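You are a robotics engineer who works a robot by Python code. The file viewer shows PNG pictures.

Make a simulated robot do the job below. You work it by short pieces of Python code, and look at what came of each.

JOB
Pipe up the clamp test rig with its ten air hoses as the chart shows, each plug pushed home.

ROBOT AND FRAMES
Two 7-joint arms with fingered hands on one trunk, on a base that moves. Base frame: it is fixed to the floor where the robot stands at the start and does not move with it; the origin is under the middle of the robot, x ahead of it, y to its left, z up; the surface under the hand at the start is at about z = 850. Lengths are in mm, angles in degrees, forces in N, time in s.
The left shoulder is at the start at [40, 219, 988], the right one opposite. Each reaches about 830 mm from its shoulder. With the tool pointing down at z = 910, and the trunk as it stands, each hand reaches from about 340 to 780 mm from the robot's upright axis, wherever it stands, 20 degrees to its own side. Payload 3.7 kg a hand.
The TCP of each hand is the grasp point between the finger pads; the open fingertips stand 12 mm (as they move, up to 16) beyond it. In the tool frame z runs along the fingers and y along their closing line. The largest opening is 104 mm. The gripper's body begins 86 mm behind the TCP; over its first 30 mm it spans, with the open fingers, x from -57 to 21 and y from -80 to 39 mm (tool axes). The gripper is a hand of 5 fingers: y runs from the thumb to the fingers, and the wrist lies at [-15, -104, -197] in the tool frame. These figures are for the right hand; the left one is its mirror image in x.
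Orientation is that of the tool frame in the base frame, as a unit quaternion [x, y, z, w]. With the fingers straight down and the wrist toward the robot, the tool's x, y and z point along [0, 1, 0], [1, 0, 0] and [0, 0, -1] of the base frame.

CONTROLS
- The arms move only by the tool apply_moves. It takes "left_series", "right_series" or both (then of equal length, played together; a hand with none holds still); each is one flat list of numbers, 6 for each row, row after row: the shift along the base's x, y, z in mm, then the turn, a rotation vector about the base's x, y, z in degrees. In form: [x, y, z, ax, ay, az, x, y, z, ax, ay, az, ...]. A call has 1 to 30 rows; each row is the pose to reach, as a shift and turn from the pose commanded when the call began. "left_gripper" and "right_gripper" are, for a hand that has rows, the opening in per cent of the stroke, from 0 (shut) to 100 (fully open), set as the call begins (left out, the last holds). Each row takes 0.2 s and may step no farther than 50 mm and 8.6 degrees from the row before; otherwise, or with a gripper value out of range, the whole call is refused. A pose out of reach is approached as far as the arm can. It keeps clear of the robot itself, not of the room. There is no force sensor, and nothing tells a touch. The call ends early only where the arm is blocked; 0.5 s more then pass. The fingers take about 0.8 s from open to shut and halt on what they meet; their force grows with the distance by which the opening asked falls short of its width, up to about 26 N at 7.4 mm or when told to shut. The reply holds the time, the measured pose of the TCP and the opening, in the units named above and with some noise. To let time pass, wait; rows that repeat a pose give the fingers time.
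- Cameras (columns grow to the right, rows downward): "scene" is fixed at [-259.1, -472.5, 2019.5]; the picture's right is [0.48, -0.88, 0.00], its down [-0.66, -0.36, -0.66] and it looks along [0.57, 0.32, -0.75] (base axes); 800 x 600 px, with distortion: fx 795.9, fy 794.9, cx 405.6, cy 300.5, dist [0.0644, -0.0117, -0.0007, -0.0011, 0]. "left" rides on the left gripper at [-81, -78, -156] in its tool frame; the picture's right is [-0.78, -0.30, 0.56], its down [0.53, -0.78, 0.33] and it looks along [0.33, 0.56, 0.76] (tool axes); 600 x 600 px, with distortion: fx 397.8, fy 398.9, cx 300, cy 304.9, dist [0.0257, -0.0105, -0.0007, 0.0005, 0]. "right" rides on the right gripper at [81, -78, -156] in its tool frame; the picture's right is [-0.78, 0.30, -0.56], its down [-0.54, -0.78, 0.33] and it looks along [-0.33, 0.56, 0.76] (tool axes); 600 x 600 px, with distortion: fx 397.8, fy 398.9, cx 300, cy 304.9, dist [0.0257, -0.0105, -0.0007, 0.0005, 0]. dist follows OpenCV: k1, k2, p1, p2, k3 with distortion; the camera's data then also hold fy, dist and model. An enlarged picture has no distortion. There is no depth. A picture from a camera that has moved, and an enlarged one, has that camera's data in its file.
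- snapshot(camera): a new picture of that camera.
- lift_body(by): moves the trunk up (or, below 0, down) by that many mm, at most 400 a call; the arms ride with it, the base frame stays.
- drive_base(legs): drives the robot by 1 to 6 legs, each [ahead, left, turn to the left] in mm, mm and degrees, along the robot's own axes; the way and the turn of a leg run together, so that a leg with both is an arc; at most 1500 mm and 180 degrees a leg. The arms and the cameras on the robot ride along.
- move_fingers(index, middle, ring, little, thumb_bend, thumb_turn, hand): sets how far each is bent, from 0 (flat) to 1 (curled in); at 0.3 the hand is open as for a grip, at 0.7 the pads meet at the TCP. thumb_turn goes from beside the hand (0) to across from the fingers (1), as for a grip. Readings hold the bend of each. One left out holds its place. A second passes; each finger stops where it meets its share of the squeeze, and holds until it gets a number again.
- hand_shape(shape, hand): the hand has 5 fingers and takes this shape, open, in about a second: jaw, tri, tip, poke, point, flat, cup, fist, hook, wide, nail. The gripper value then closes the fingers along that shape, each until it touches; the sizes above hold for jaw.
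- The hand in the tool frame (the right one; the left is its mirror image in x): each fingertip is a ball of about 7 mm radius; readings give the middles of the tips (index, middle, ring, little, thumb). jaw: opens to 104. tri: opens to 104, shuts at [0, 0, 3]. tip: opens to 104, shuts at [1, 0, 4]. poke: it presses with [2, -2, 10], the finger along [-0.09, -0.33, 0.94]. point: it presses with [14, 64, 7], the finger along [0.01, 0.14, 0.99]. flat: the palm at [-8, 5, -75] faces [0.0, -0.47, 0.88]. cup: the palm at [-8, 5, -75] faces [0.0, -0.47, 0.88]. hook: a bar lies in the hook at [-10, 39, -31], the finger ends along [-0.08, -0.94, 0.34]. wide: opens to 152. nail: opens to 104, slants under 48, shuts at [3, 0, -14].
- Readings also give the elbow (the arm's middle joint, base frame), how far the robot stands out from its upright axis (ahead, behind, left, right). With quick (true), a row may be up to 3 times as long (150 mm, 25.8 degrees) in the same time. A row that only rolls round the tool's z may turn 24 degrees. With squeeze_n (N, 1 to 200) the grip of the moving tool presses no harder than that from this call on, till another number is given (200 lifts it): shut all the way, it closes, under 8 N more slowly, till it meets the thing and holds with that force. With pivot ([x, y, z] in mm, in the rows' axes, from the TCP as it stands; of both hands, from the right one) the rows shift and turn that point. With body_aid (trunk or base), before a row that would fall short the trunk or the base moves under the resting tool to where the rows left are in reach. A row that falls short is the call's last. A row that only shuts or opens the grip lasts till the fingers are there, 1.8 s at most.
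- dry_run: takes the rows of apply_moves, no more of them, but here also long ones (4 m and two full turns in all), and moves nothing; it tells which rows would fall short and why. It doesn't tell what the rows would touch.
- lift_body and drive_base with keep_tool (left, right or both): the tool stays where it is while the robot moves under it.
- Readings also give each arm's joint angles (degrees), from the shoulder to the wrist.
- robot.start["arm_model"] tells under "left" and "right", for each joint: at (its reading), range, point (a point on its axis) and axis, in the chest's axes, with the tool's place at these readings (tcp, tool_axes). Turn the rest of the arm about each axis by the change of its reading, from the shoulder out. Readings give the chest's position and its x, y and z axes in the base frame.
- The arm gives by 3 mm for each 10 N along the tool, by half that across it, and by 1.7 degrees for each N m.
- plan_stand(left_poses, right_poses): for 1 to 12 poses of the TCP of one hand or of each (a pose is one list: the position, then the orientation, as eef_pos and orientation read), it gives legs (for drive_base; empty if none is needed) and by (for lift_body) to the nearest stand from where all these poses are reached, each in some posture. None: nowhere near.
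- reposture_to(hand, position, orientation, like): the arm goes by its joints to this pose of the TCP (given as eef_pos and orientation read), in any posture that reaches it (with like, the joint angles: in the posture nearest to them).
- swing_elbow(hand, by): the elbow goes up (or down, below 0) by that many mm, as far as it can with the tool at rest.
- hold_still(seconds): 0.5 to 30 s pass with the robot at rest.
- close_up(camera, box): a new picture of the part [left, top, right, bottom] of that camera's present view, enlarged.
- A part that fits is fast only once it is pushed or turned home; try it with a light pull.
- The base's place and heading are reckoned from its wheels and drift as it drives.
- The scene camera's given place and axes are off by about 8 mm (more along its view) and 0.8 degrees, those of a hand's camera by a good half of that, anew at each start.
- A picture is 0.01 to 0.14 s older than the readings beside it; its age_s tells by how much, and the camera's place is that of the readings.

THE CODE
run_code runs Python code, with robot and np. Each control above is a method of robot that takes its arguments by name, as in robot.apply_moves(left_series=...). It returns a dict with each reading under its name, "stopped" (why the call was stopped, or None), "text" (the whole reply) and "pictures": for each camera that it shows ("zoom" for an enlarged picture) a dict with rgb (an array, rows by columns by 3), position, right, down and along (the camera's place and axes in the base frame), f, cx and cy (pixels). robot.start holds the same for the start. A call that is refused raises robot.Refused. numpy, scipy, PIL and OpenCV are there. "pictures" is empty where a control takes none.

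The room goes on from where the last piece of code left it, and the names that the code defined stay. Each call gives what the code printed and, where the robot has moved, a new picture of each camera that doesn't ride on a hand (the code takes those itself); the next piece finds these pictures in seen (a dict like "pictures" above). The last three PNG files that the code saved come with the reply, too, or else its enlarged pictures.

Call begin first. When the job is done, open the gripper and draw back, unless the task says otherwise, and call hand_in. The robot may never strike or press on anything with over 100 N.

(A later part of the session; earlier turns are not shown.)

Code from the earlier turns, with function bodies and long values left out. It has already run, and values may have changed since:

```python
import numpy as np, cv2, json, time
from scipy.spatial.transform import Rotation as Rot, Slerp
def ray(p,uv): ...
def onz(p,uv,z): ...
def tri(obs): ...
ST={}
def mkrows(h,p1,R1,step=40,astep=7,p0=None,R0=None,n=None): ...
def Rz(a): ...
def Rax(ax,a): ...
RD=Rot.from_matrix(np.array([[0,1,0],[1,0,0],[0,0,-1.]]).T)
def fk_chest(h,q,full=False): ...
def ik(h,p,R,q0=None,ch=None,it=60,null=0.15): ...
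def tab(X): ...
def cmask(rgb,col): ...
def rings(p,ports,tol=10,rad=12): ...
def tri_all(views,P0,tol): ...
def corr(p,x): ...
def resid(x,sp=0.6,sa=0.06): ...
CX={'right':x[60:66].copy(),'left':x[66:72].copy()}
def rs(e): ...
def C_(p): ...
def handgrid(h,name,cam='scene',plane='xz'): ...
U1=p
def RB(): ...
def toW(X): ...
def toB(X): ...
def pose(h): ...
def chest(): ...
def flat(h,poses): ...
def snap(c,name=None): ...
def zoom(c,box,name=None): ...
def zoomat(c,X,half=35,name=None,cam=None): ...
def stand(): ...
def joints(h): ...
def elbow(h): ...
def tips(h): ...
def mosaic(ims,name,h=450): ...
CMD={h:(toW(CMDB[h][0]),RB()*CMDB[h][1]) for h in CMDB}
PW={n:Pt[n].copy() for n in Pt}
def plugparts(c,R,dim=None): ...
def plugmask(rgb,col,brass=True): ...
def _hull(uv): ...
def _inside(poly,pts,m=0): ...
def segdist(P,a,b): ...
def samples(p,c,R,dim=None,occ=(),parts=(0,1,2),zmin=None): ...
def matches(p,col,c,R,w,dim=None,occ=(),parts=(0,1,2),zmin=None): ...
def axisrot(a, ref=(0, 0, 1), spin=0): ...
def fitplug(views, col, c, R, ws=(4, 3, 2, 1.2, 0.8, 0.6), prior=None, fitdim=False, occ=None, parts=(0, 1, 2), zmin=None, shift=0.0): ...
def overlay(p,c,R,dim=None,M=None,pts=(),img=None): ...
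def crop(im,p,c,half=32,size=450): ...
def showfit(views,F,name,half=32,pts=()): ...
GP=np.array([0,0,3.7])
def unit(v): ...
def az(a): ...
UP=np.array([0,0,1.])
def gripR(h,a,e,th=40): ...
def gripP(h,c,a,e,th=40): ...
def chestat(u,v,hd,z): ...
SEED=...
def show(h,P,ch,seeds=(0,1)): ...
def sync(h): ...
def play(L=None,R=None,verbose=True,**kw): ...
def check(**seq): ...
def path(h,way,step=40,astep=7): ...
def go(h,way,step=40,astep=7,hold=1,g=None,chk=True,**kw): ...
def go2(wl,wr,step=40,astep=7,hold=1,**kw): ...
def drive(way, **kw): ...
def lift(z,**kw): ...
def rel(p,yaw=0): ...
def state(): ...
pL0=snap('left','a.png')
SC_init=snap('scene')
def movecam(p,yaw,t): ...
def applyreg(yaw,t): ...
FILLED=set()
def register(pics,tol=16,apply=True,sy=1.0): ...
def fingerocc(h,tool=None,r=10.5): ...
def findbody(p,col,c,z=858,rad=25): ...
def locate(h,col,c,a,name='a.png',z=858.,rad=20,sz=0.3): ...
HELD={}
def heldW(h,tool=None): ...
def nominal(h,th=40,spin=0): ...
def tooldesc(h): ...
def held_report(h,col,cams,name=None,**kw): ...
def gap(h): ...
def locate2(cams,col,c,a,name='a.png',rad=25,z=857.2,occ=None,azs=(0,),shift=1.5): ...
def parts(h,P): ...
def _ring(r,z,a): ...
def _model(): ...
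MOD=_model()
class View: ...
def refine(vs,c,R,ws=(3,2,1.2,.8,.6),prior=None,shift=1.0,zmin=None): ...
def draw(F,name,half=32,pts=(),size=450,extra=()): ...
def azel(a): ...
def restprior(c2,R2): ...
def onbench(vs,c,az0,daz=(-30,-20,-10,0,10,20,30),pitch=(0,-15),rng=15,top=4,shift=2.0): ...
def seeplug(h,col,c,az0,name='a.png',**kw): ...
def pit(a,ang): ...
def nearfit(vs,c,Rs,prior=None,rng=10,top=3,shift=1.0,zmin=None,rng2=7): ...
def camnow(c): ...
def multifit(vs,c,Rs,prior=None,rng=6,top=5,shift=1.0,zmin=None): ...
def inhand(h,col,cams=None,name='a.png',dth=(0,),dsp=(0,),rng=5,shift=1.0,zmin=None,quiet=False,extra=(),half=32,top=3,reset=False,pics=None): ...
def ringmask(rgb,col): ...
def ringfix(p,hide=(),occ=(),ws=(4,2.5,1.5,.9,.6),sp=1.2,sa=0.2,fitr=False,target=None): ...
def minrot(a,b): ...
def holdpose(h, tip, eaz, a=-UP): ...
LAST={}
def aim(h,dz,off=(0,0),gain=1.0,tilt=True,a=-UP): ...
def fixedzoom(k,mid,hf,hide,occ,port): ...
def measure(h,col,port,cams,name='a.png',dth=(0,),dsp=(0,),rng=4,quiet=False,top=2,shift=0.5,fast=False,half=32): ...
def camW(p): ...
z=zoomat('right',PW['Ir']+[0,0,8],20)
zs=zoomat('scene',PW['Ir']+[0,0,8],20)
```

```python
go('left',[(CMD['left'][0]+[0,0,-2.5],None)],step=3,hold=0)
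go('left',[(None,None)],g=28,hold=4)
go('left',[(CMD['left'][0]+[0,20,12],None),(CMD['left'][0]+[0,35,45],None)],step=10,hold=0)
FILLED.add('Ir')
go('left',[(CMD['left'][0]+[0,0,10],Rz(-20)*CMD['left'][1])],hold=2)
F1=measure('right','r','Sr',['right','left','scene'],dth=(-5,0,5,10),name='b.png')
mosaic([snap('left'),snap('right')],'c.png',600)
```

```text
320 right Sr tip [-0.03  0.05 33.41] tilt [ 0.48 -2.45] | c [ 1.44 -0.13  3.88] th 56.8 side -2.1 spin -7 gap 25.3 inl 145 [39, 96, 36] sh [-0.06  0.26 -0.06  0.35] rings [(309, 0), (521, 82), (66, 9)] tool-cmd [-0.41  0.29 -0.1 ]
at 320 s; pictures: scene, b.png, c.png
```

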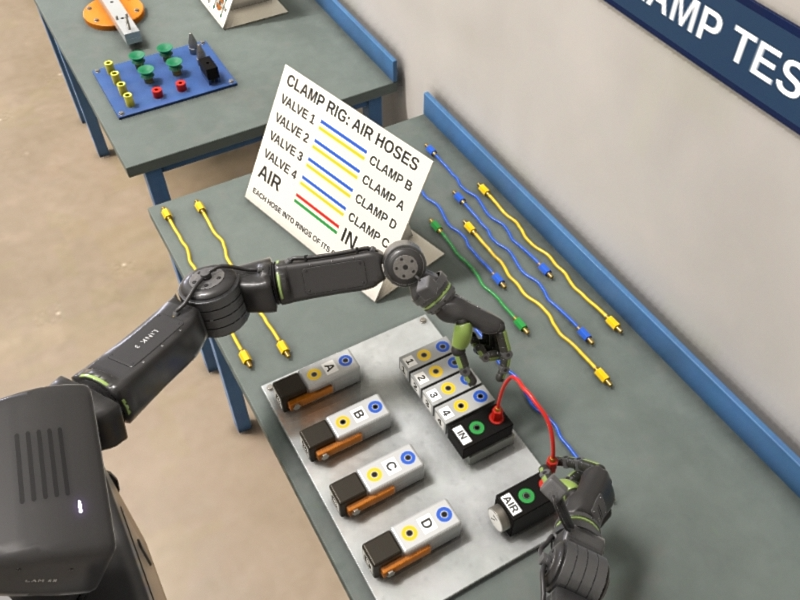

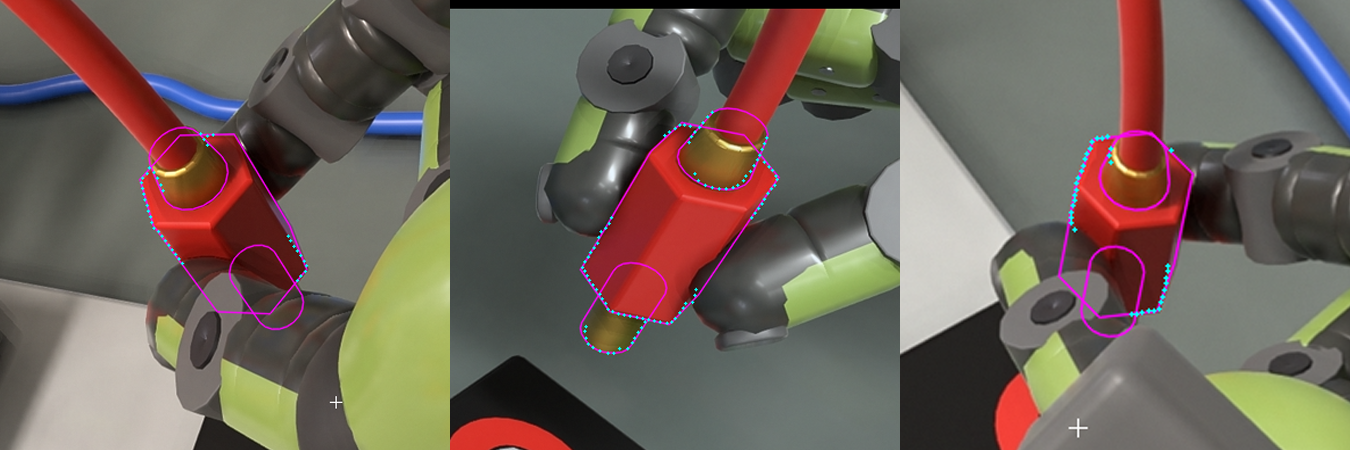

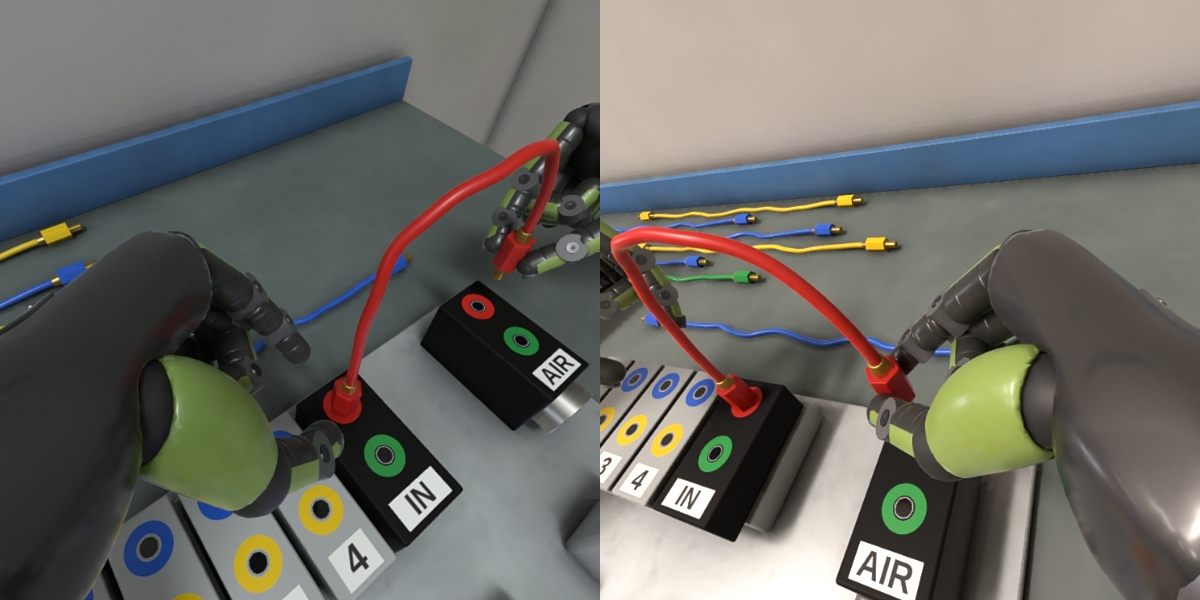

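```python
src20=r'''
def measure(h,col,port,cams,name='a.png',dth=(0,),dsp=(0,),rng=4,quiet=False,top=2,shift=0.5,fast=False,half=32,inhole=False):
    tool=pose(h); c,Q=heldW(h,tool); oc=fingerocc(h,tool,r=8.5); X=PW[port]; mid=(c+X)/2; hf=max(40,np.linalg.norm(c-X)/2+25)
    vs=[]; infs=[]; hide=[c+Q.apply(m*1.15) for m in MOD]
    for k in cams:
        o2=oc+(fingerocc(k) if k not in (h,'scene') else [])
        q,inf=fixedzoom(k,mid,hf,hide,[(A,B,r+1.5) for A,B,r in o2],port); infs.append(inf); vs.append(View(q,col,o2))
    if h in cams and infs[cams.index(h)]['inl']>=20: tool=vs[cams.index(h)].p['tool']
    c,Q=heldW(h,tool); Ti=tool[1].inv(); c0,Q0=HELD[h]; a0=Q0.apply([0,0,1]); Tm=Ti.as_matrix()
    def pr(c2,R2):
        aw=R2.as_matrix()[:,2]; cl=Tm@(c2-tool[0]); a=Tm@aw; out=[(cl[1]-c0[1])/0.7,(cl[0]-c0[0])/1.2,(cl[2]-c0[2])/1.2,(a[1]-a0[1])/0.05]
        if inhole: out+=list(((c2+aw*(X[2]-2-c2[2])/aw[2])-X)[:2]/0.12)
        return out
    s=-1 if h=='right' else 1
    if fast: F=refine(vs,c,Q,prior=pr,shift=shift,zmin=X[2]+0.5,ws=(2,1.3,.9,.6))
    else: F=multifit(vs,c,[Rax(tool[1].apply([0,1,0]),s*d)*Q*Rz(sp) for d in dth for sp in dsp],prior=pr,rng=rng,shift=shift,zmin=X[2]+0.5,top=top)
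    HELD[h]=(Ti.apply(F['c']-tool[0]),Ti*F['R']); F['cmd']=CMD[h]; F['port']=port; F['tool']=tool; F['err']=F['tip']-X; F['defl']=tool[0]-CMD[h][0]; LAST[h]=F
    if not quiet:
        print('%.0f'%ST['clock'],h[0],port,'tip',F['tip']-X,'tilt',np.round(F['a'][:2]*57.3,1),'|',tooldesc(h),'gap %.1f'%gap(h),'inl',F['inl'],F['n'],'sh',np.round(F['sh'][1:].ravel(),1),'rg',[(i['inl'],i['nt']) for i in infs],'defl',np.round(F['defl'],1))
    if name: draw(F,name,half,pts=[X])
    return F
def centre(h,col,port,cams,name='a.png',first=True,hs=(7,3.5)):
    if first: measure(h,col,port,cams,dth=(-5,0,5),name=None)
    for dz in hs:
        if not go(h,[aim(h,dz)],step=8,hold=3): return False
        F=measure(h,col,port,cams,name=name,dth=(-3,0,3))
    for k in range(3):
        if np.linalg.norm(F['err'][:2])<0.6: return True
        if not go(h,[aim(h,max(2.2,F['err'][2]-0.7),tilt=np.linalg.norm(F['a'][:2])>0.04)],step=8,hold=3): return False
        F=measure(h,col,port,cams,name=name,fast=True)
    return np.linalg.norm(F['err'][:2])<0.8
def enter(h,col,port,cams,name='a.png',depth=-4.5):
    F=LAST[h]; F0=F; BASE[h]=F['defl'].copy()
    play(**{h[0].upper():path(h,[aim(h,depth,tilt=False,gain=1)],step=2.5)+[aim(h,depth,tilt=False)]*2})
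    F=measure(h,col,port,cams,name=name,dth=(-4,0,4))
    return F['err'][2]<-1.8
BASE={}
import io,contextlib
def qplay(h,way,step,hold,**kw):
    rows=path(h,way,step=step); rows+=[rows[-1]]*hold; b=io.StringIO()
    with contextlib.redirect_stdout(b): ok=play(**{h[0].upper():rows},**kw)
    if not ok: print(b.getvalue())
    return ok
def push(h,col,port,cams,name='a.png',sq=200,maxdefl=13,steps=(4,4,4,3,3,2.5,2.5,2.5)):
    qplay(h,[(None,None)],3,1,**{h+'_gripper':0},squeeze_n=sq)
    F=LAST[h]; R=CMD[h][1]; y=unit(R.apply([0,1,0])*[1,1,0]); e=unit(R.apply([0,0,1])*[1,1,0]); e=unit(e-y*(e@y))
    for k,st in enumerate(steps):
        lat=np.r_[(PW[port]-F['c'])[:2],0]*0.8 if k else np.zeros(3)
        if np.linalg.norm(lat)>1.5: lat*=1.5/np.linalg.norm(lat)
        ff=(0.18*e-0.18*y)*st*(0.3 if k==0 else 0.8)
        if not qplay(h,[(CMD[h][0]+lat+ff-UP*st,None)],3,2): return False
        F=measure(h,col,port,cams,name=name,inhole=True)
        if F['err'][2]<-11.3: return True
        if (F['defl']-BASE[h])[2]>maxdefl: print('too stiff'); return False
    return False
def finish(h,col,port,cams,name='a.png',extra=1.5,pull=2.5):
    qplay(h,[(CMD[h][0]-UP*extra,None)],3,2)
    F=measure(h,col,port,cams,name=None,inhole=True); z1=F['err'][2]
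    d=F['defl']-BASE[h]
    qplay(h,[(CMD[h][0]+d+UP*(0.7+pull),None)],3,2)
    F=measure(h,col,port,cams,name=name,inhole=True); print('   depth pressed %.2f pulled %.2f'%(z1,F['err'][2]))
    qplay(h,[(CMD[h][0]-UP*pull,None)],3,0)
    return F['err'][2]<-11.3
def release(h,port,g=27,back=(18,35),up=(10,45)):
    qplay(h,[(None,None)],3,4,**{h+'_gripper':g}); FILLED.add(port)
    p,R=CMD[h]; y=unit(R.apply([0,1,0])*[1,1,0]); e=unit(R.apply([0,0,1])*[1,1,0]); e=unit(e-y*(e@y))
    return go(h,[(p-e*b+UP*u_,None) for b,u_ in zip(back,up)],step=10,hold=0)
'''
exec(src20)
cams=['right','left']
print(centre('right','r','Sr',cams,first=False))
```

```text
321 r Sr tip [1.13 1.83 7.7 ] tilt [-0.4  0.9] | c [ 1.34 -0.09  4.12] th 55.8 side -2.4 spin -6 gap 25.3 inl 102 [36, 84] sh [0.1 0. ] rg [(287, 6), (485, 68)] defl [0.8 1.6 0.8]
322 r Sr tip [-0.17 -0.63  3.03] tilt [-0.   0.9] | c [ 1.36 -0.11  4.35] th 54.9 side -2.6 spin -6 gap 25.3 inl 94 [31, 72] sh [0.1 0. ] rg [(272, 6), (497, 64)] defl [0.7 0.4 0.5]
323 r Sr tip [ 0.46 -0.49  2.68] tilt [-0.   0.8] | c [ 1.25 -0.    4.54] th 55.0 side -2.6 spin -6 gap 25.3 inl 92 [35, 72] sh [ 0.1 -0. ] rg [(276, 8), (486, 55)] defl [ 1.  -0.1  1. ]
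324 r Sr tip [0.09 0.58 2.27] tilt [-0.1  0.8] | c [ 1.4  -0.07  4.36] th 54.9 side -2.8 spin -6 gap 25.3 inl 91 [34, 68] sh [0.  0.1] rg [(280, 10), (460, 49)] defl [1.2 0.5 0.8]
True
at 324 s; pictures: scene, a.png
```

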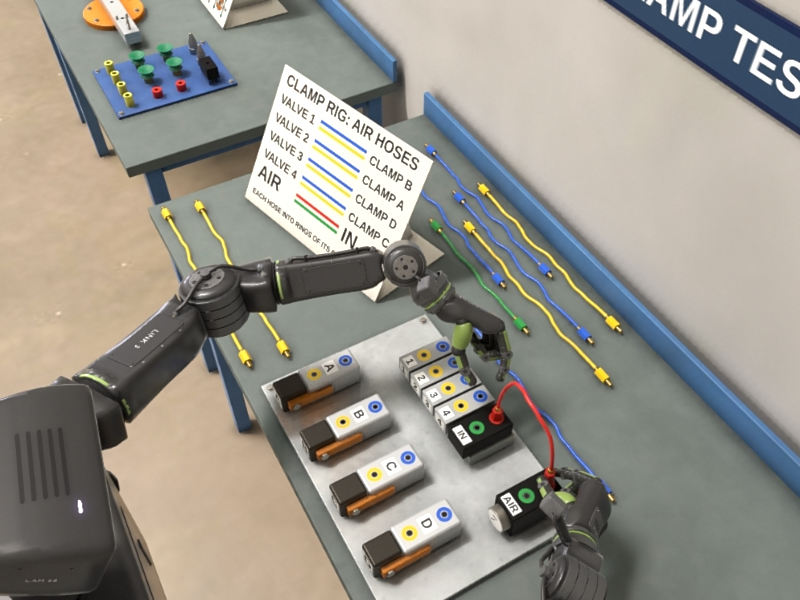

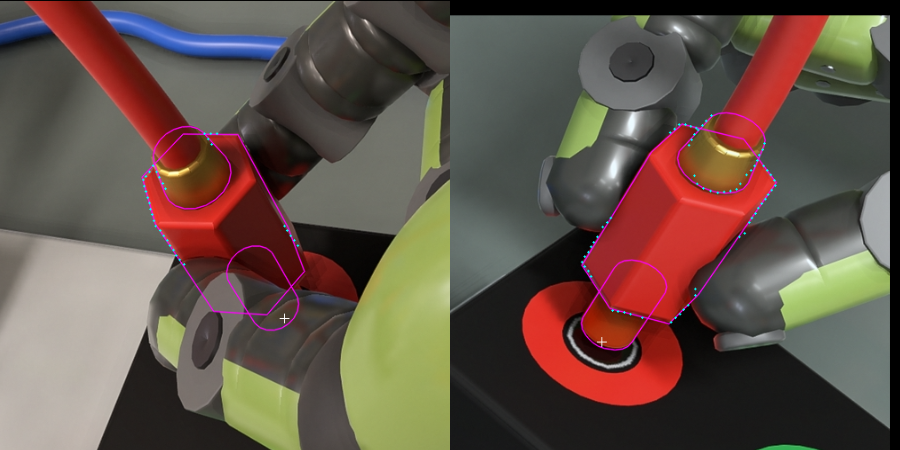

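```python
ok=enter('right','r','Sr',cams); print(ok)
if ok: ok=push('right','r','Sr',cams); print(ok)
if ok: ok=finish('right','r','Sr',cams); print(ok)
def foot(port,cams,name='b.png'):
    X=PW[port]+[0,0,10]; zs=[zoomat(k,X,20) for k in cams]; mosaic([crop(z['rgb'],z,X,26,450) for z in zs],name,450)
foot('Sr',['left','scene'])
```

```text
325 r Sr tip [-0.09  0.46 -3.1 ] tilt [-2.1  1.8] | c [2.12 0.32 3.57] th 54.0 side -4.8 spin -4 gap 24.5 inl 74 [31, 53] sh [0.1 0.2] rg [(262, 9), (442, 32)] defl [1.7 0.8 1.2]
True
327 r Sr tip [-0.2   0.04 -6.08] tilt [-2.7  0.3] | c [2.43 0.7  3.19] th 55.5 side -5.4 spin -3 gap 23.1 inl 68 [31, 54] sh [0.3 0.1] rg [(251, 9), (427, 31)] defl [1.7 0.9 1.7]
328 r Sr tip [-0.16 -0.03 -7.25] tilt [-1.4 -0.8] | c [2.79 0.82 2.67] th 56.9 side -4.3 spin -5 gap 23.1 inl 66 [31, 57] sh [0.3 0.1] rg [(271, 4), (417, 26)] defl [2.4 0.9 3.9]
329 r Sr tip [ 0.   -0.15 -8.23] tilt [ 0.4 -1.7] | c [2.92 1.22 2.62] th 58.0 side -2.9 spin -5 gap 21.5 inl 65 [34, 52] sh [ 0.3 -0.1] rg [(280, 8), (410, 23)] defl [2.4 0.8 6.8]
330 r Sr tip [-0.05 -0.14 -8.78] tilt [-0.3 -1.4] | c [3.11 1.18 2.52] th 57.7 side -3.7 spin -5 gap 21.5 inl 67 [32, 51] sh [0.4 0.1] rg [(255, 7), (395, 20)] defl [3.  0.7 9. ]
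331 r Sr tip [  0.02  -0.14 -12.67] tilt [ 0.3 -0.8] | c [2.91 1.49 2.88] th 57.0 side -3.0 spin -5 gap 21.5 inl 59 [31, 36] sh [0.1 0.2] rg [(234, 4), (374, 11)] defl [2.9 0.2 8.5]
True
331 r Sr tip [  0.03  -0.12 -12.68] tilt [ 0.3 -0.8] | c [2.96 1.48 2.91] th 57.0 side -3.1 spin -5 gap 21.5 inl 59 [31, 35] sh [0.  0.2] rg [(217, 1), (367, 11)] defl [2.9 0.1 9.9]
333 r Sr tip [  0.43  -0.16 -12.25] tilt [ 2.5 -0.9] | c [1.9  0.62 3.3 ] th 56.7 side -0.1 spin -6 gap 23.8 inl 60 [32, 43] sh [-0.1 -0. ] rg [(270, 6), (412, 15)] defl [ 1.5  0.8 -0.8]
   depth pressed -12.68 pulled -12.25
True
at 334 s; pictures: scene, a.png, b.png
```

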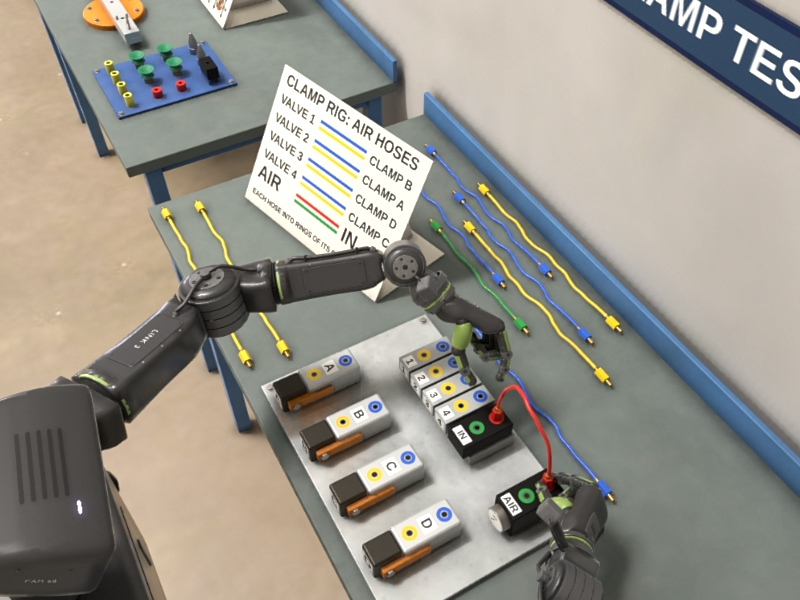

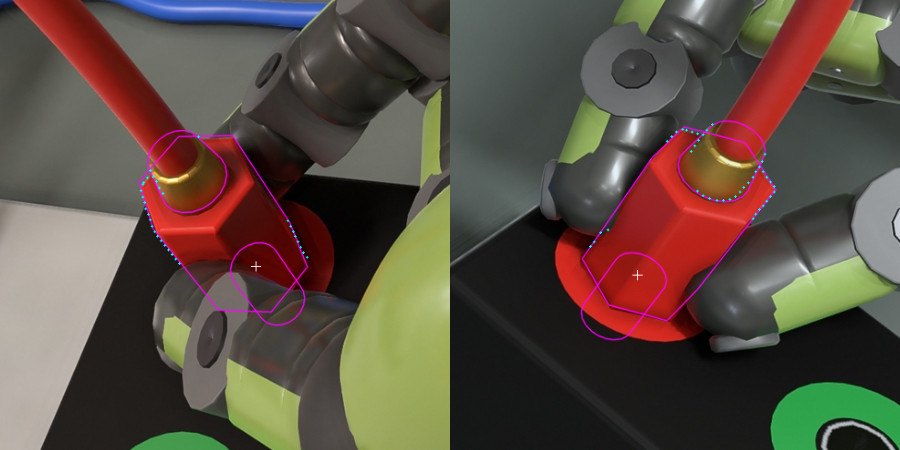

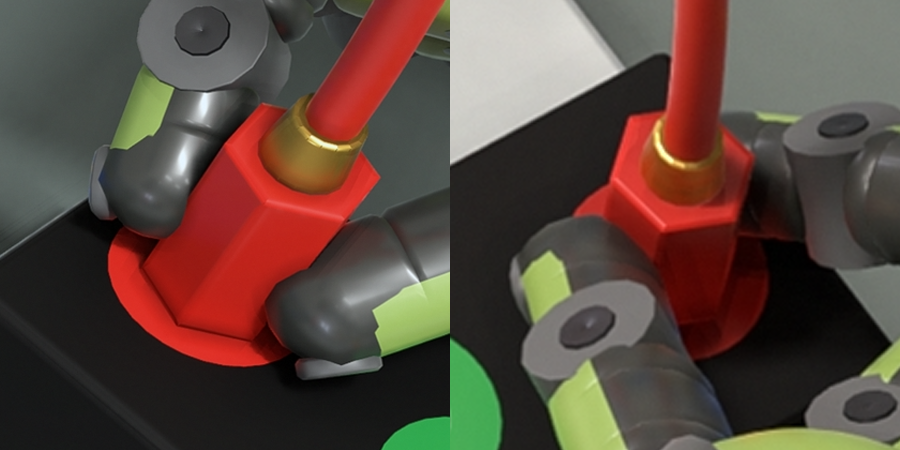

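```python
release('right','Sr')
print(go2([([420,150,1150],gripR('left',-UP,az(-90),20))],[([420,-240,1150],gripR('right',-UP,az(90),20))]))
foot('Ir',['left','right','scene'],'a.png'); foot('Sr',['left','right','scene'],'b.png')
def ikq(h,P,ch):
    q,e,m=ik(h,*P,q0=SEED[h][0],ch=ch); el=ch[0]+ch[1]@fk_chest(h,q,True)[2][3]
    return '%s e%.0f m%.0f el%s'%(np.round(q).astype(int),e,m,np.round(el).astype(int))
for st in [(80,130,0,1190),(100,100,0,1190),(100,100,0,1230),(100,150,10,1190)]:
    ch=chestat(*st); print(st)
    print('  drag0',ikq('right',gripP('right',[681,190,857],az(-90),-UP,105),ch))
    print('  drag1',ikq('right',gripP('right',[660,-60,857],az(-90),-UP,105),ch))
    print('  rpick',ikq('right',gripP('right',[660,-60,857],az(-90),-UP,40),ch))
    print('  raway',ikq('right',gripP('right',[660,-90,890],az(-90),-UP,110),ch))
    print('  lpick',ikq('left',gripP('left',[665,220,857],az(90),-UP,40),ch))
    print('  b2',ikq('right',gripP('right',[708,307,857],az(-90),-UP,105),ch))
    print('  y4',ikq('right',gripP('right',[835,109,857],az(-90),-UP,40),ch))
```

```text
True
(80, 130, 0, 1190)
  drag0 [  80    9 -103   71 -131   49  -93] e0 m32 el[ 436 -119 1133]
  drag1 [  72   48  -90   91 -127   42 -117] e0 m37 el[ 340 -312 1120]
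  rpick [  88    9 -127   77 -136   87 -112] e0 m20 el[ 439 -124 1168]
  raway [  73   54  -88   92 -115   39 -127] e0 m45 el[ 318 -335 1133]
  lpick [  71   -2 -100   59   24  -98   52] e0 m17 el[ 423  319 1087]
  b2 [  77  -19 -102   30 -119   44 -109] e0 m4 el[ 409   33 1120]
  y4 [  78  -15 -121   22 -132   75 -136] e144 m8 el[ 417   10 1118]
(100, 100, 0, 1190)
  drag0 [  81    5 -104   72 -133   52  -87] e0 m28 el[ 457 -130 1135]
  drag1 [  70   47  -89   97 -133   47 -110] e0 m31 el[ 362 -337 1112]
  rpick [  88    5 -127   79 -133   90 -109] e0 m20 el[ 461 -133 1170]
  raway [  71   54  -86   98 -123   43 -118] e0 m41 el[ 338 -363 1127]
  lpick [  74    5 -105   71   28 -100   57] e0 m15 el[ 449  327 1100]
  b2 [  74  -23  -96   29 -126   47 -107] e0 m0 el[ 418   23 1113]
  y4 [  78  -15 -121   24 -132   78 -134] e163 m8 el[ 437  -19 1119]
(100, 100, 0, 1230)
  drag0 [  76    4 -106   68 -136   48  -87] e0 m27 el[ 452 -121 1151]
  drag1 [  65   45  -88   93 -137   43 -110] e0 m27 el[ 360 -329 1130]
  rpick [  83    4 -127   73 -137   88 -108] e0 m20 el[ 458 -126 1178]
  raway [  67   52  -87   95 -127   39 -117] e0 m37 el[ 339 -356 1148]
  lpick [  67    4 -100   65   19  -98   55] e0 m17 el[ 435  320 1101]
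  b2 [  68  -23  -90   27 -137   44 -108] e9 m0 el[ 408   23 1124]
  y4 [  75  -15 -123   25 -133   75 -130] e154 m8 el[ 433  -19 1144]
(100, 150, 10, 1190)
  drag0 [  78   29  -99   91 -140   57  -84] e0 m24 el[ 481 -143 1126]
  drag1 [  60   68  -80  104 -132   43 -114] e0 m32 el[ 349 -320 1126]
  rpick [  90   27 -128   94 -139   93 -104] e0 m19 el[ 490 -136 1180]
  raway [  62   75  -79  104 -118   37 -124] e0 m40 el[ 325 -339 1146]
  lpick [ 66 -18 -94  46  13 -94  44] e0 m5 el[ 391  304 1069]
  b2 [  81    6 -105   65 -130   52  -85] e0 m29 el[ 492  -15 1138]
  y4 [  78   -8 -121   24 -131   75 -134] e54 m15 el[ 469   56 1115]
at 340 s; pictures: scene, a.png, b.png
```

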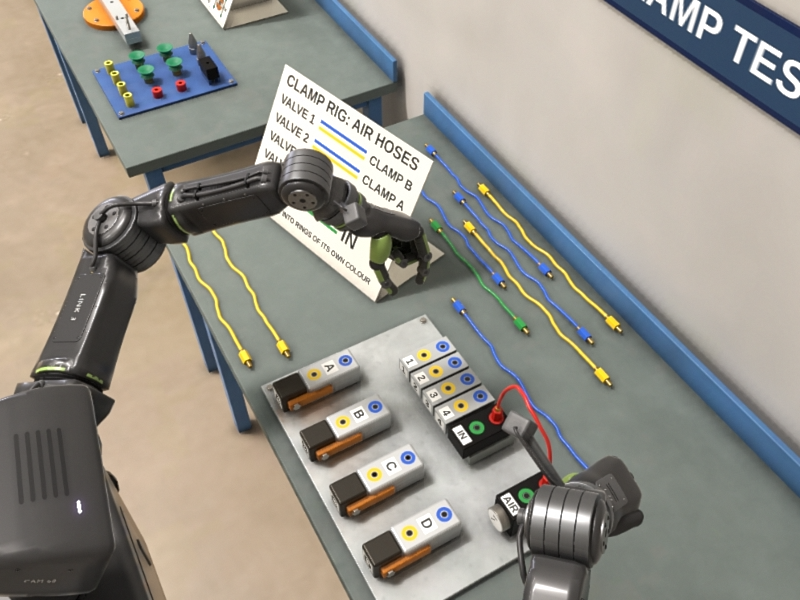

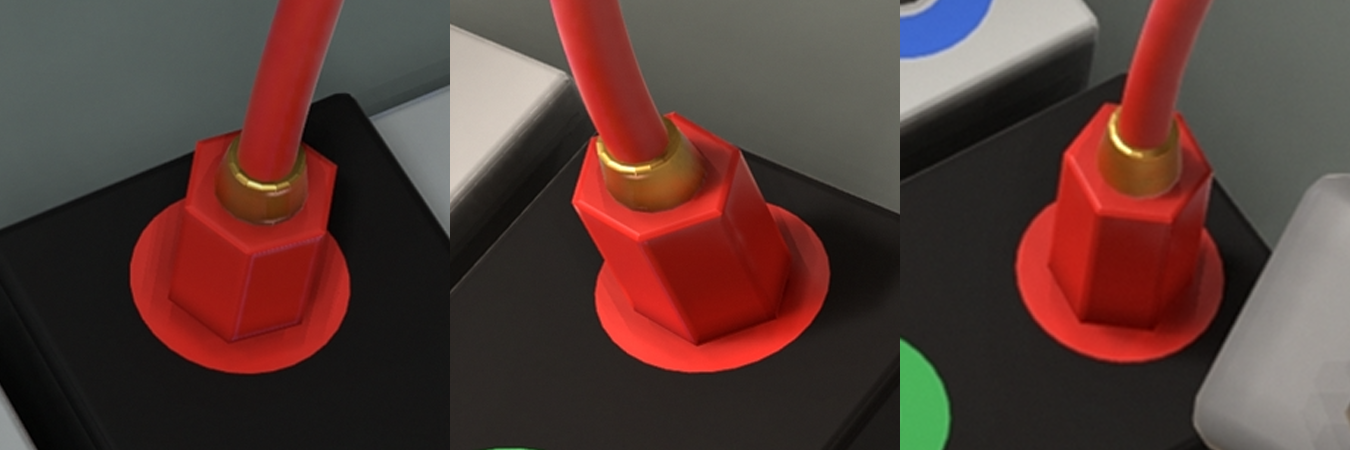

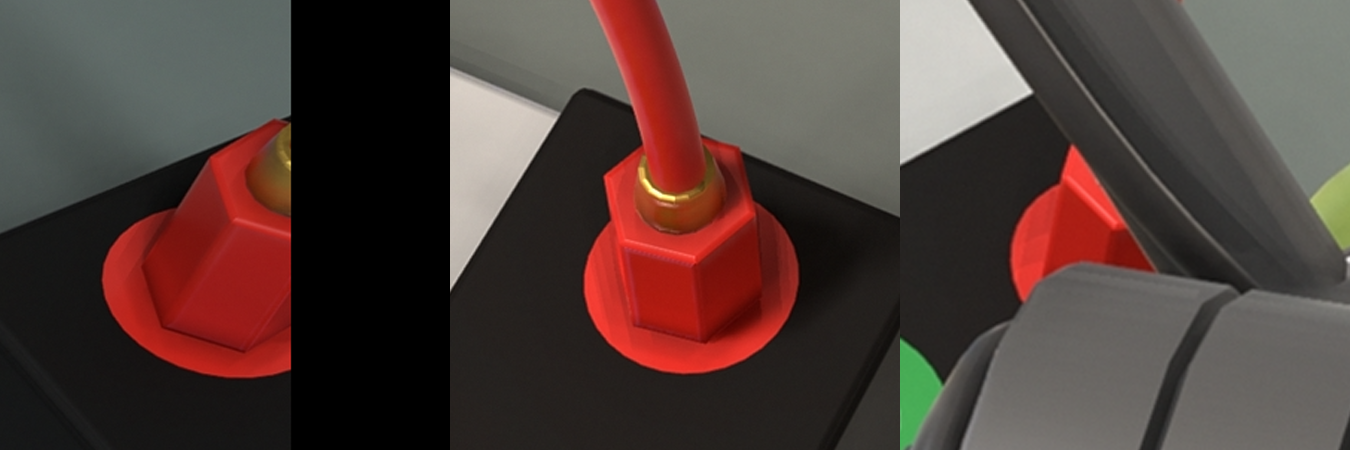

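```python
TR,e1=tri([(pL0,(293,59)),(SC_init,(432.7,160.7))]); print(TR,e1)
FLc=onz(SC_init,(246,197),850); BR=onz(SC_init,(444,255),850); FR=onz(SC_init,(377,302),850); print(FLc,BR,FR, onz(SC_init,(286,65),TR[2]))
print('rail',onz(SC_init,[(426,116),(800,500)],850),onz(SC_init,[(426,93),(800,470)],905))
src21=r'''
from scipy.spatial import cKDTree
def _quad(a,b,c,n=45):
    s,t=np.meshgrid(np.linspace(0,1,n),np.linspace(0,1,n)); return a+s.reshape(-1,1)*(b-a)+t.reshape(-1,1)*(c-a)
_W=FLc-FR
CHT=cKDTree(np.r_[_quad(FR,FR+_W,TR),_quad(BR,BR+_W,TR),_quad(FR,FR+_W,BR)])
def handspheres(h,p,R):
    s=1 if h=='right' else -1
    L=[((0,18,-2),9),((0,-18,-2),9),((0,30,-25),10),((0,-32,-25),11),((0,-45,-55),14),((8,-42,-88),18),((-28,20,-33),11),((-44,18,-46),11),((-15,36,-60),14),((-42,28,-68),14),((5,36,-58),14),
       ((-38,0,-88),20),((-10,0,-88),25),((-30,-28,-112),25),((-5,-28,-112),27),((-15,-58,-137),36),((-15,-104,-197),55),((82,-86,-165),24),((50,-90,-168),14),((80,-102,-190),8)]
    X=np.array([l[0] for l in L],float)*[s,1,1]; return p+R.apply(X),np.array([l[1] for l in L],float)
def armspheres(h,q,ch=None):
    c,C=chest() if ch is None else ch; P,A,pts,ax=fk_chest(h,q,True); W=c+pts@C.T; t=np.linspace(0,1,8)[:,None]
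    X=np.r_[W[1]+t*(W[3]-W[1]),W[3]+t*(W[5]-W[3])]; r=np.r_[[52]*7,68,68,55,[45]*6]
    Xh,rh=handspheres(h,c+C@P,Rot.from_matrix(C@A)); return np.r_[X,Xh],np.r_[r,rh]
BOX=[([440,-14,850],[526,198,915.3]),([430,-150,850],[526,-103,915.3])]+[([222,v-27,850],[366,v+21,903.4]) for v in (243.2,133.3,23.4,-86.5)]+[([872,-443,850],[900,860,915])]
def boxd(X,lo,hi): return np.linalg.norm(np.maximum(np.maximum(np.array(lo)-X,X-np.array(hi)),0),axis=1)
def clear(h,q,ch=None):
    X,r=armspheres(h,q,ch); out={}
    out['chart']=(CHT.query(X)[0]-r).min(); out['rig']=min((boxd(X,lo,hi)-r).min() for lo,hi in BOX)
    big=r>12; out['top']=(boxd(X[big],[178,-443,800],[880,860,850])-r[big]).min(); out['wall']=min((900-X[:,0]-r).min(),(X[:,1]-r+840).min())
    out['plugs']=min([(boxd(X,PW[n]-[7,7,0],PW[n]+[7,7,31])-r).min() for n in FILLED]+[999]); return out
def scan(h,rows,every=2,ch=None,q0=None):
    q=joints(h) if q0 is None else q0; worst={}; idx=sorted(set(list(range(0,len(rows),every))+[len(rows)-1])); mm=99
    for i in idx:
        q,e,m=ik(h,*rows[i],q0=q,ch=ch,it=20,null=0.03); mm=min(mm,m)
        for k,v in clear(h,q,ch).items(): worst[k]=min(worst.get(k,999),v)
    return worst,q
def fmt(d): return ' '.join('%s %.0f'%kv for kv in d.items())
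def go(h,way,step=40,astep=7,hold=1,g=None,chk=True,safe=12,show=False,**kw):
    rows=path(h,way,step,astep)
    if chk and (len(rows)>3 or show):
        w,q=scan(h,rows,every=max(1,len(rows)//8))
        if show: print(h,fmt(w))
        if w['chart']<safe or w['wall']<safe: print('NOT MOVED',h,fmt(w)); return False
    rows+=[rows[-1]]*hold
    if chk and not check(**{h:rows}): return False
    if g is not None: kw[h+'_gripper']=g
    return play(**{h[0].upper():rows},**kw)
def go2(wl,wr,step=40,astep=7,hold=1,safe=12,show=False,**kw):
    L=[];R=[]; cur={h:CMD[h] for h in CMD}
    for a,b in zip(wl,wr):
        tg={}
        for h,(p,Q) in (('left',a),('right',b)):
            tg[h]=(cur[h][0] if p is None else np.array(p,float),cur[h][1] if Q is None else Q)
        n=max(len(mkrows(h,*tg[h],step,astep,*cur[h])) for h in tg)
        L+=mkrows('left',*tg['left'],step,astep,*cur['left'],n=n); R+=mkrows('right',*tg['right'],step,astep,*cur['right'],n=n); cur=tg
    for h,rows in (('left',L),('right',R)):
        w,q=scan(h,rows,every=max(1,len(rows)//8))
        if show: print(h,fmt(w))
        if w['chart']<safe or w['wall']<safe: print('NOT MOVED',h,fmt(w)); return False
    L+=[L[-1]]*hold; R+=[R[-1]]*hold
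    if not check(left=L,right=R): return False
    return play(L=L,R=R,**kw)
def drivecheck(way):
    z=chest()[0][2]; cur=stand(); worst={}
    for tg in way:
        tg=np.array(tg,float)
        for a,b in ((cur,np.r_[tg[:2],cur[2]]),(np.r_[tg[:2],cur[2]],tg)):
            for t in np.linspace(0,1,9):
                s=a+t*(b-a)
                for h in ('left','right'):
                    for k,v in clear(h,joints(h),chestat(*s,z)).items(): worst[k]=min(worst.get(k,999),v)
        cur=tg
    return worst
_drive=globals().get('_drive',drive)
def drive(way,safe=30,**kw):
    w=drivecheck(way); print('drive',fmt(w))
    if min(w.values())<safe: print('NOT DRIVEN'); return None
    return _drive(way,**kw)
def rereg(hs=('left','right'),tol=16):
    return register([snap(h) for h in hs],tol=tol)
'''
exec(src21)
print(fmt(clear('left',joints('left'))),'|',fmt(clear('right',joints('right'))))
for st in [(80,130,0,1190),(90,100,0,1190),(90,80,-5,1190)]:
    ch=chestat(*st); print(st)
    for nm,h,P in [('drag0','right',gripP('right',[681,190,857],az(-90),-UP,105)),('rpick','right',gripP('right',[660,-60,857],az(-90),-UP,40)),('lpick','left',gripP('left',[665,220,857],az(90),-UP,40)),('lpark','left',(np.array([st[0]+300,st[1]+180,1230]),Rz(-20)*RD))]:
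        q,e,m=ik(h,*P,q0=SEED[h][0],ch=ch); print('  ',nm,round(e),round(m),fmt(clear(h,q,ch)))
```

```text
[ 620.68  414.34 1112.5 ] [0.5972625512549957, 0.3897372295530703]
[375.  784.3 850. ] [658.87 420.53 850.  ] [479.67 375.94 850.  ] [ 518.12  817.34 1112.5 ]
rail [[ 865.46  843.62  850.  ]
 [ 863.52 -316.58  850.  ]] [[ 871.88  856.54  905.  ]
 [ 863.35 -291.27  905.  ]]
chart 266 rig 231 top 310 wall 435 plugs 248 | chart 658 rig 244 top 323 wall 264 plugs 230
(80, 130, 0, 1190)
   drag0 0 32 chart 154 rig 86 top 50 wall 169 plugs 88
   rpick 0 20 chart 241 rig 24 top 29 wall 190 plugs 40
   lpick 0 17 chart 113 rig 29 top 29 wall 185 plugs 37
   lpark 0 12 chart 263 rig 263 top 293 wall 465 plugs 408
(90, 100, 0, 1190)
   drag0 0 28 chart 154 rig 86 top 50 wall 169 plugs 88
   rpick 0 21 chart 241 rig 24 top 29 wall 190 plugs 40
   lpick 0 16 chart 104 rig 29 top 29 wall 185 plugs 37
   lpark 0 12 chart 265 rig 253 top 291 wall 455 plugs 386
(90, 80, -5, 1190)
   drag0 0 17 chart 154 rig 86 top 50 wall 169 plugs 87
   rpick 0 19 chart 241 rig 24 top 29 wall 190 plugs 40
   lpick 0 15 chart 92 rig 29 top 29 wall 185 plugs 37
   lpark 0 10 chart 272 rig 245 top 290 wall 455 plugs 373
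at 340 s; pictures: none, as the robot has not moved
```

```python
u1=corr(U1,CX['left'])
def ony(p,uv,y):
    v=ray(p,uv); o=np.array(p['position']); return o+v*(y-o[1])/v[1]
for uv in [(440,482),(500,468),(560,455),(598,448),(598,480),(598,560),(440,548),(400,520),(360,432),(303,268)]:
    print(uv,ony(u1,uv,60),ony(u1,uv,110))
lift(1190)
print(go2([rel([380,200,1240],-25)],[rel([420,-200,1200],35)],show=True))
state(); print(ST['stands out'])
```

```text
(440, 482) [-207.11   60.    641.45] [-156.9   110.    697.39]
(500, 468) [-106.92   60.    759.93] [-67.92 110.   802.61]
(560, 455) [-39.17  60.   841.53] [ -7.75 110.   875.08]
(598, 448) [ -7.58  60.   881.4 ] [ 20.3  110.   910.49]
(598, 480) [-44.07  60.   885.65] [-12.11 110.   914.26]
(598, 560) [-137.62   60.    896.52] [-95.18 110.   923.92]
(440, 548) [-333.48   60.    649.41] [-269.12  110.    704.46]
(400, 520) [-368.41   60.    530.01] [-300.14  110.    598.42]
(360, 432) [-255.72   60.    361.56] [-200.07  110.    448.82]
(303, 268) [109.13  60.     4.2 ] [123.96 110.   131.45]
left chart 317 rig 296 top 371 wall 462 plugs 306
right chart 682 rig 299 top 377 wall 203 plugs 288
True
stand [-151.1   -78.65   -0.08] chest z 1191.0
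left [ 226.85  120.51 1238.7 ] cmd [ 229.19  120.8  1240.  ] q [126.3  61.8 -79.2 118.2 104.7 -88.1  37.3] open 31.4 elbow [  25.34  407.12 1292.4 ]
right [ 269.25 -277.67 1201.3 ] cmd [ 268.62 -279.25 1200.  ] q [ 119.6   61.7  -83.4  114.1  -76.6   78.5 -157.6] open 31.0 elbow [  33.8  -566.86 1277.  ]
[471.0, 323.0, 558.0, 557.0]
at 343 s; pictures: scene
```

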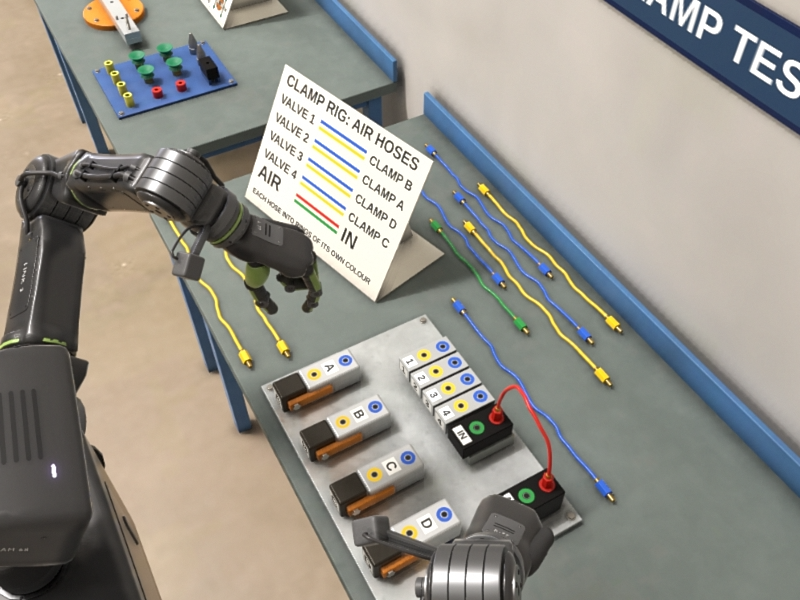

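```python
r=drive([(-151,120,0),(80,120,0)]); print(r['stopped'])
print(go('right',[gripP('right',[660,100,1130],az(-90),-UP,105)],g=28,show=True))
rereg(('right','left'))
print(go('right',[gripP('right',[681,190,857+70],az(-90),-UP,105)],show=True,hold=2))
FG=seeplug('right','g',[681,190,857],-90,daz=(-10,0,10),pitch=(0,))
snap('right','b.png'); state()
```

```text
drive chart 213 rig 252 top 294 wall 204 plugs 252
stand [ 84.26 113.14  -0.68]
None
right chart 308 rig 239 top 294 wall 190 plugs 217
True
reg [[], ['1y', '1b', '2y', '2b', '3b', '4b']] [0.27 0.88 2.75] res 0.16
right chart 163 rig 116 top 120 wall 169 plugs 150
True
plug [684.42 186.22 857.62] az,el [-90.97   2.14] spin -0 inl 58 [58] sh []
   rel GP [  4.53  -3.6  -70.25] meas-cmd [-1.11 -0.16  0.87]
stand [ 85.18 114.05  -0.41] chest z 1191.4000000000003
left [ 458.88  315.11 1238.8 ] cmd [ 459.21  315.   1238.81] q [126.4  61.7 -79.2 118.3 104.7 -88.2  37.5] open 31.4 elbow [ 261.78  605.12 1295.8 ]
right [678.92 189.34 931.4 ] cmd [681.   189.04 930.57] q [  90.2    7.9 -104.1   75.2 -122.2   53.2  -92.6] open 31.3 elbow [ 439.79 -128.86 1187.5 ]
at 351 s; pictures: scene, a.png, b.png
```

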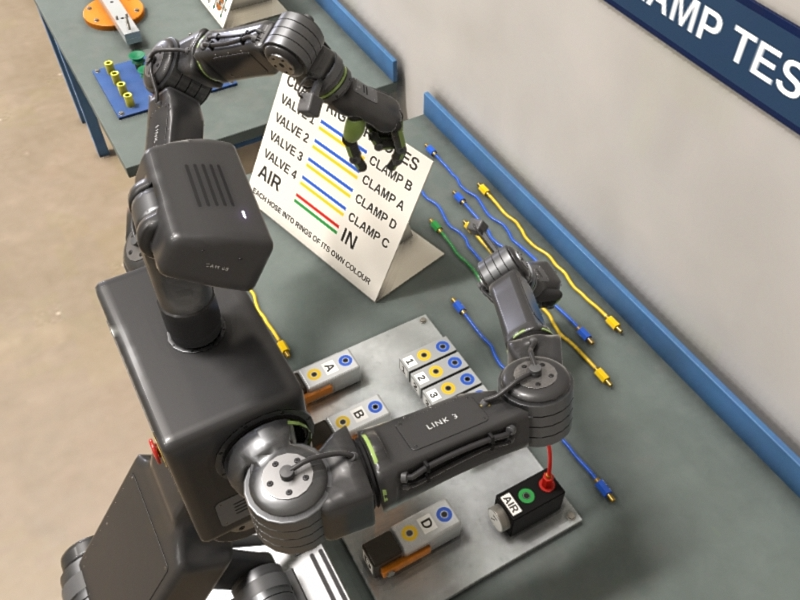

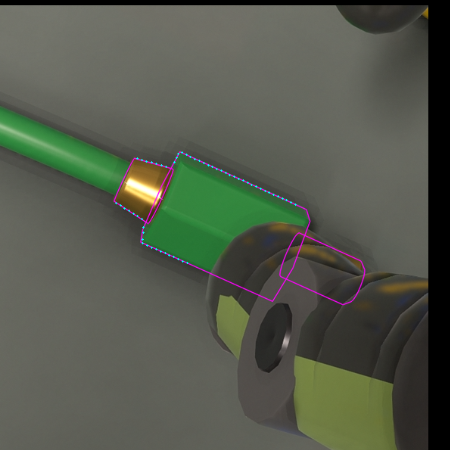

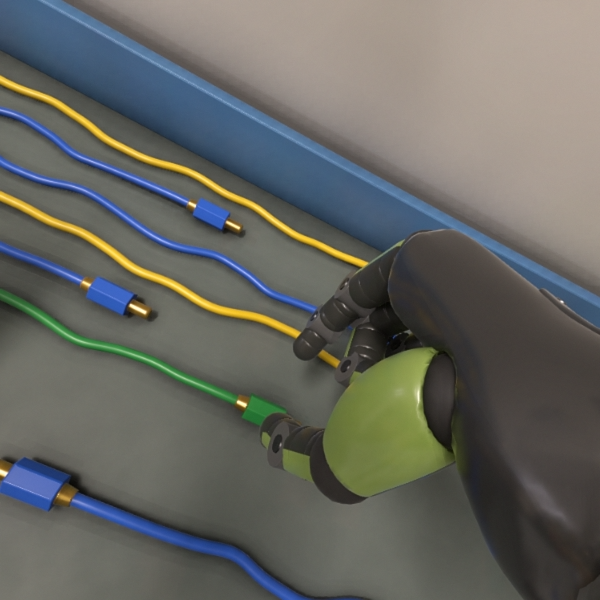

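```python
src22=r'''
def pinch(h,c,a,th=40,dz=-2.5,sq=8,approach=22):
    c=np.array(c,float); a=unit(a); P,R=gripP(h,c+[0,0,dz],a,-UP,th)
    if not go(h,[(P+[0,0,approach],R)],step=20,hold=0): return False
    qplay(h,[(P,R)],7,2); d0=pose(h)[0]-P
    qplay(h,[(P,R)],7,5,**{h+'_gripper':0},squeeze_n=sq)
    print(h,'pinch: defl',d0,pose(h)[0]-P,'gap %.1f'%gap(h),tips(h)[[0,4]].ravel())
    HELD[h]=nominal(h,th,spin=30); return gap(h)>21
def ungrip(h,g=28):
    qplay(h,[(None,None)],7,4,**{h+'_gripper':g},squeeze_n=200)
'''
exec(src22)
c=FG['c']*[1,1,0]+[0,0,857.2]
if pinch('right',c,az(-90.5),105,dz=-1.0):
    P,R=CMD['right']
    go('right',[(P+[0,-3,6],R),(P+[-8,-60,6],R)],step=10,hold=1); print(gap('right'))
    F=inhand('right','g',dth=(-8,0,8),dsp=(-10,0,10))
    if gap('right')>20:
        go('right',[(P+[-24,-160,6],R),(P+[-26,-240,6],R)],step=18,hold=1); print(gap('right'))
        F=inhand('right','g',dth=(-8,0,8),dsp=(-10,0,10))
snap('right','b.png')
```

```text
right pinch: defl [-1.02  1.62  1.03] [1.42 1.91 2.23] gap 25.6 [  0.6  11.7   2.7  -0.4 -13.9   2.4]
22.62299714891906
357 right c [ 3.   -1.98  8.14] th 109.8 side -1.3 spin 26 off e 4.7 al -4.0 gap 22.6 | tilt [ -1.78 -57.04] inl 59 [62] sh []
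19.764867821465444
360 right c [ 0.34 -1.71  9.4 ] th 107.4 side -0.1 spin 27 off e 6.7 al -1.2 gap 19.8 | tilt [ -0.61 -57.25] inl 42 [43] sh []
at 360 s; pictures: scene, a.png, b.png
```

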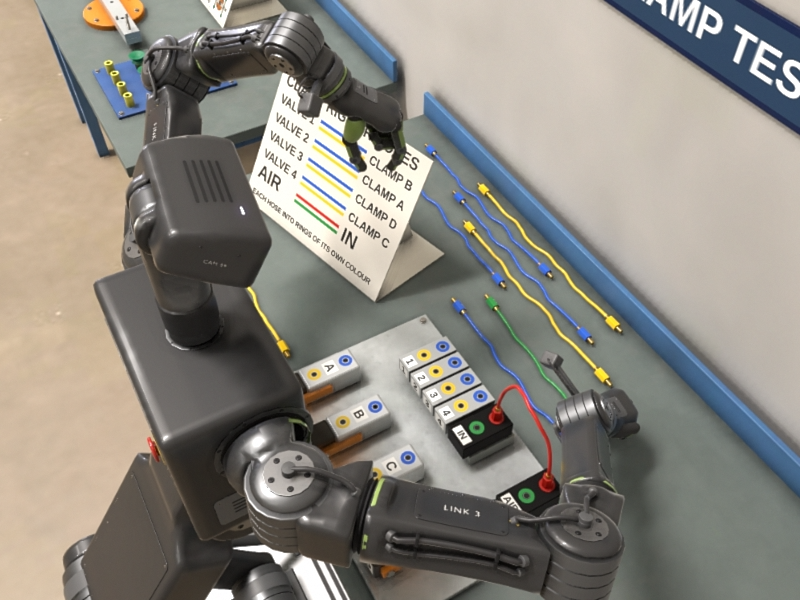

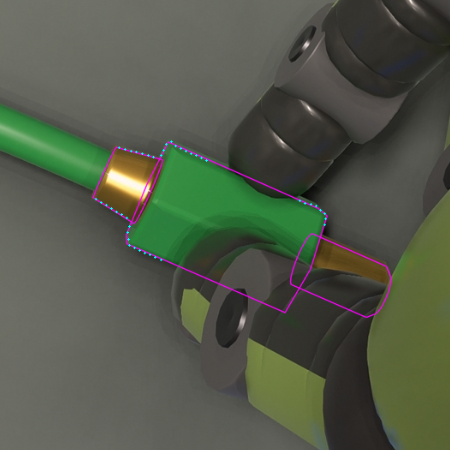

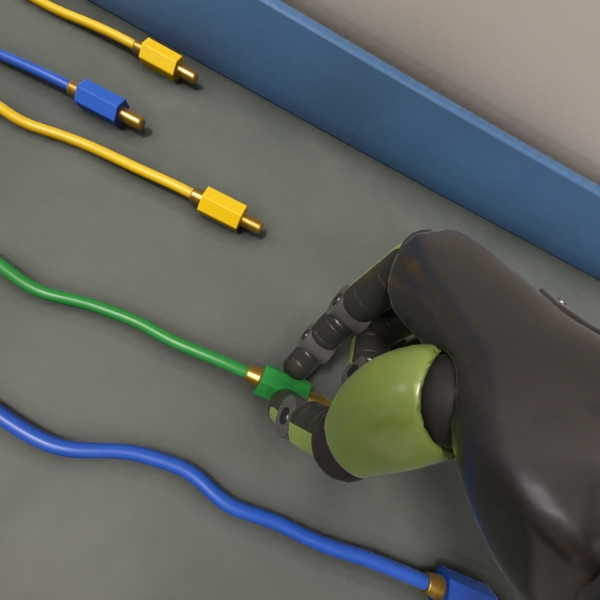

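```python
src23=r'''
def lowfit(h,col,c,R0,name='a.png'):
    v=View(zoomat(h,c,38),col,fingerocc(h,r=8.5)); c0=np.array(c,float); a0=R0.apply([0,0,1]); los=unit(c0-v.o)
    pr=lambda c2,R2:np.r_[(c2-c0)@los/1.0,(c2-c0)/5,(R2.as_matrix()[:,2]-a0)/0.06]
    F=multifit([v],c0,[R0],prior=pr,rng=8,top=1); p,R=v.p['tool']; T=tips(h); m=p+R.apply((T[0]+T[4])/2)
    F['rel']=F['c']-m
    if name: draw(F,name,half=38,pts=p+R.apply(T[[0,4]]))
    return F
def pick(h,col,F0,th=40,sq=8,name='a.png',liftz=14):
    c=F0['c'].copy(); a=F0['a'].copy(); flatp=a[2]>-0.06
    if flatp: a=unit(a*[1,1,0]); c[2]=857.2
    P,R=gripP(h,c,a,-UP,th)
    if not go(h,[(P+[0,0,20],R)],step=20,hold=0): return False
    dz=-1.5
    for k in range(4):
        qplay(h,[(P+[0,0,dz],R)],7,2); F=lowfit(h,col,c,F0['R'],name); d=pose(h)[0]-CMD[h][0]
        y=R.apply([0,1,0]); print('  dz',dz,'plug-tips: up %.1f across %.1f along %.1f'%(F['rel'][2],F['rel']@y,F['rel']@a),'defl',d,'inl',F['inl'],F['n'])
        if F['inl']>=20 and abs(F['rel']@y)>2.5 and k==0:
            P=P+y*(F['rel']@y); qplay(h,[(CMD[h][0]+[0,0,4],R),(P+[0,0,3],R)],7,0); continue
        if F['rel'][2]>-0.9 or d[2]>3.2: break
        dz-=1.5
    qplay(h,[(None,None)],7,5,**{h+'_gripper':0},squeeze_n=sq)
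    HELD[h]=(GP.copy(),R.inv()*F0['R']); g0=gap(h)
    qplay(h,[(P+[0,0,liftz],R)],4,2)
    print('  gap %.1f -> %.1f'%(g0,gap(h)))
    if gap(h)<20: return False
    F=inhand(h,col,dth=(-5,0,5),dsp=(-10,0,10),name=name); return True
'''
exec(src23)
P,R=CMD['right']; go('right',[(P-[0,0,3],R)],hold=0); ungrip('right')
c=heldW('right')[0]; c[2]=857.2
go('right',[(P+[0,20,70],R)],step=15,hold=2)
FG=seeplug('right','g',c,-90,daz=(-10,0,10),pitch=(0,),name=None)
c=FG['c']
print(go('right',[gripP('right',c+[0,0,110],FG['a'],-UP,70),gripP('right',c+[0,0,75],FG['a'],-UP,40)],show=True,hold=2))
FG=seeplug('right','g',c,-90,daz=(-10,0,10),pitch=(0,),name='b.png')
```

```text
plug [657.98 -50.19 859.62] az,el [-93.54  11.53] spin 3 inl 12 [12] sh []
   rel GP [ -0.2  -16.47 -75.44] meas-cmd [-0.24  0.06  2.86]
right chart 221 rig 40 top 69 wall 189 plugs 91
True
plug [657.83 -51.53 857.21] az,el [-88.85  -0.26] spin 2 inl 77 [90] sh []
   rel GP [  0.46  -0.97 -78.04] meas-cmd [-0.6  -0.36  0.61]
at 367 s; pictures: scene, b.png
```

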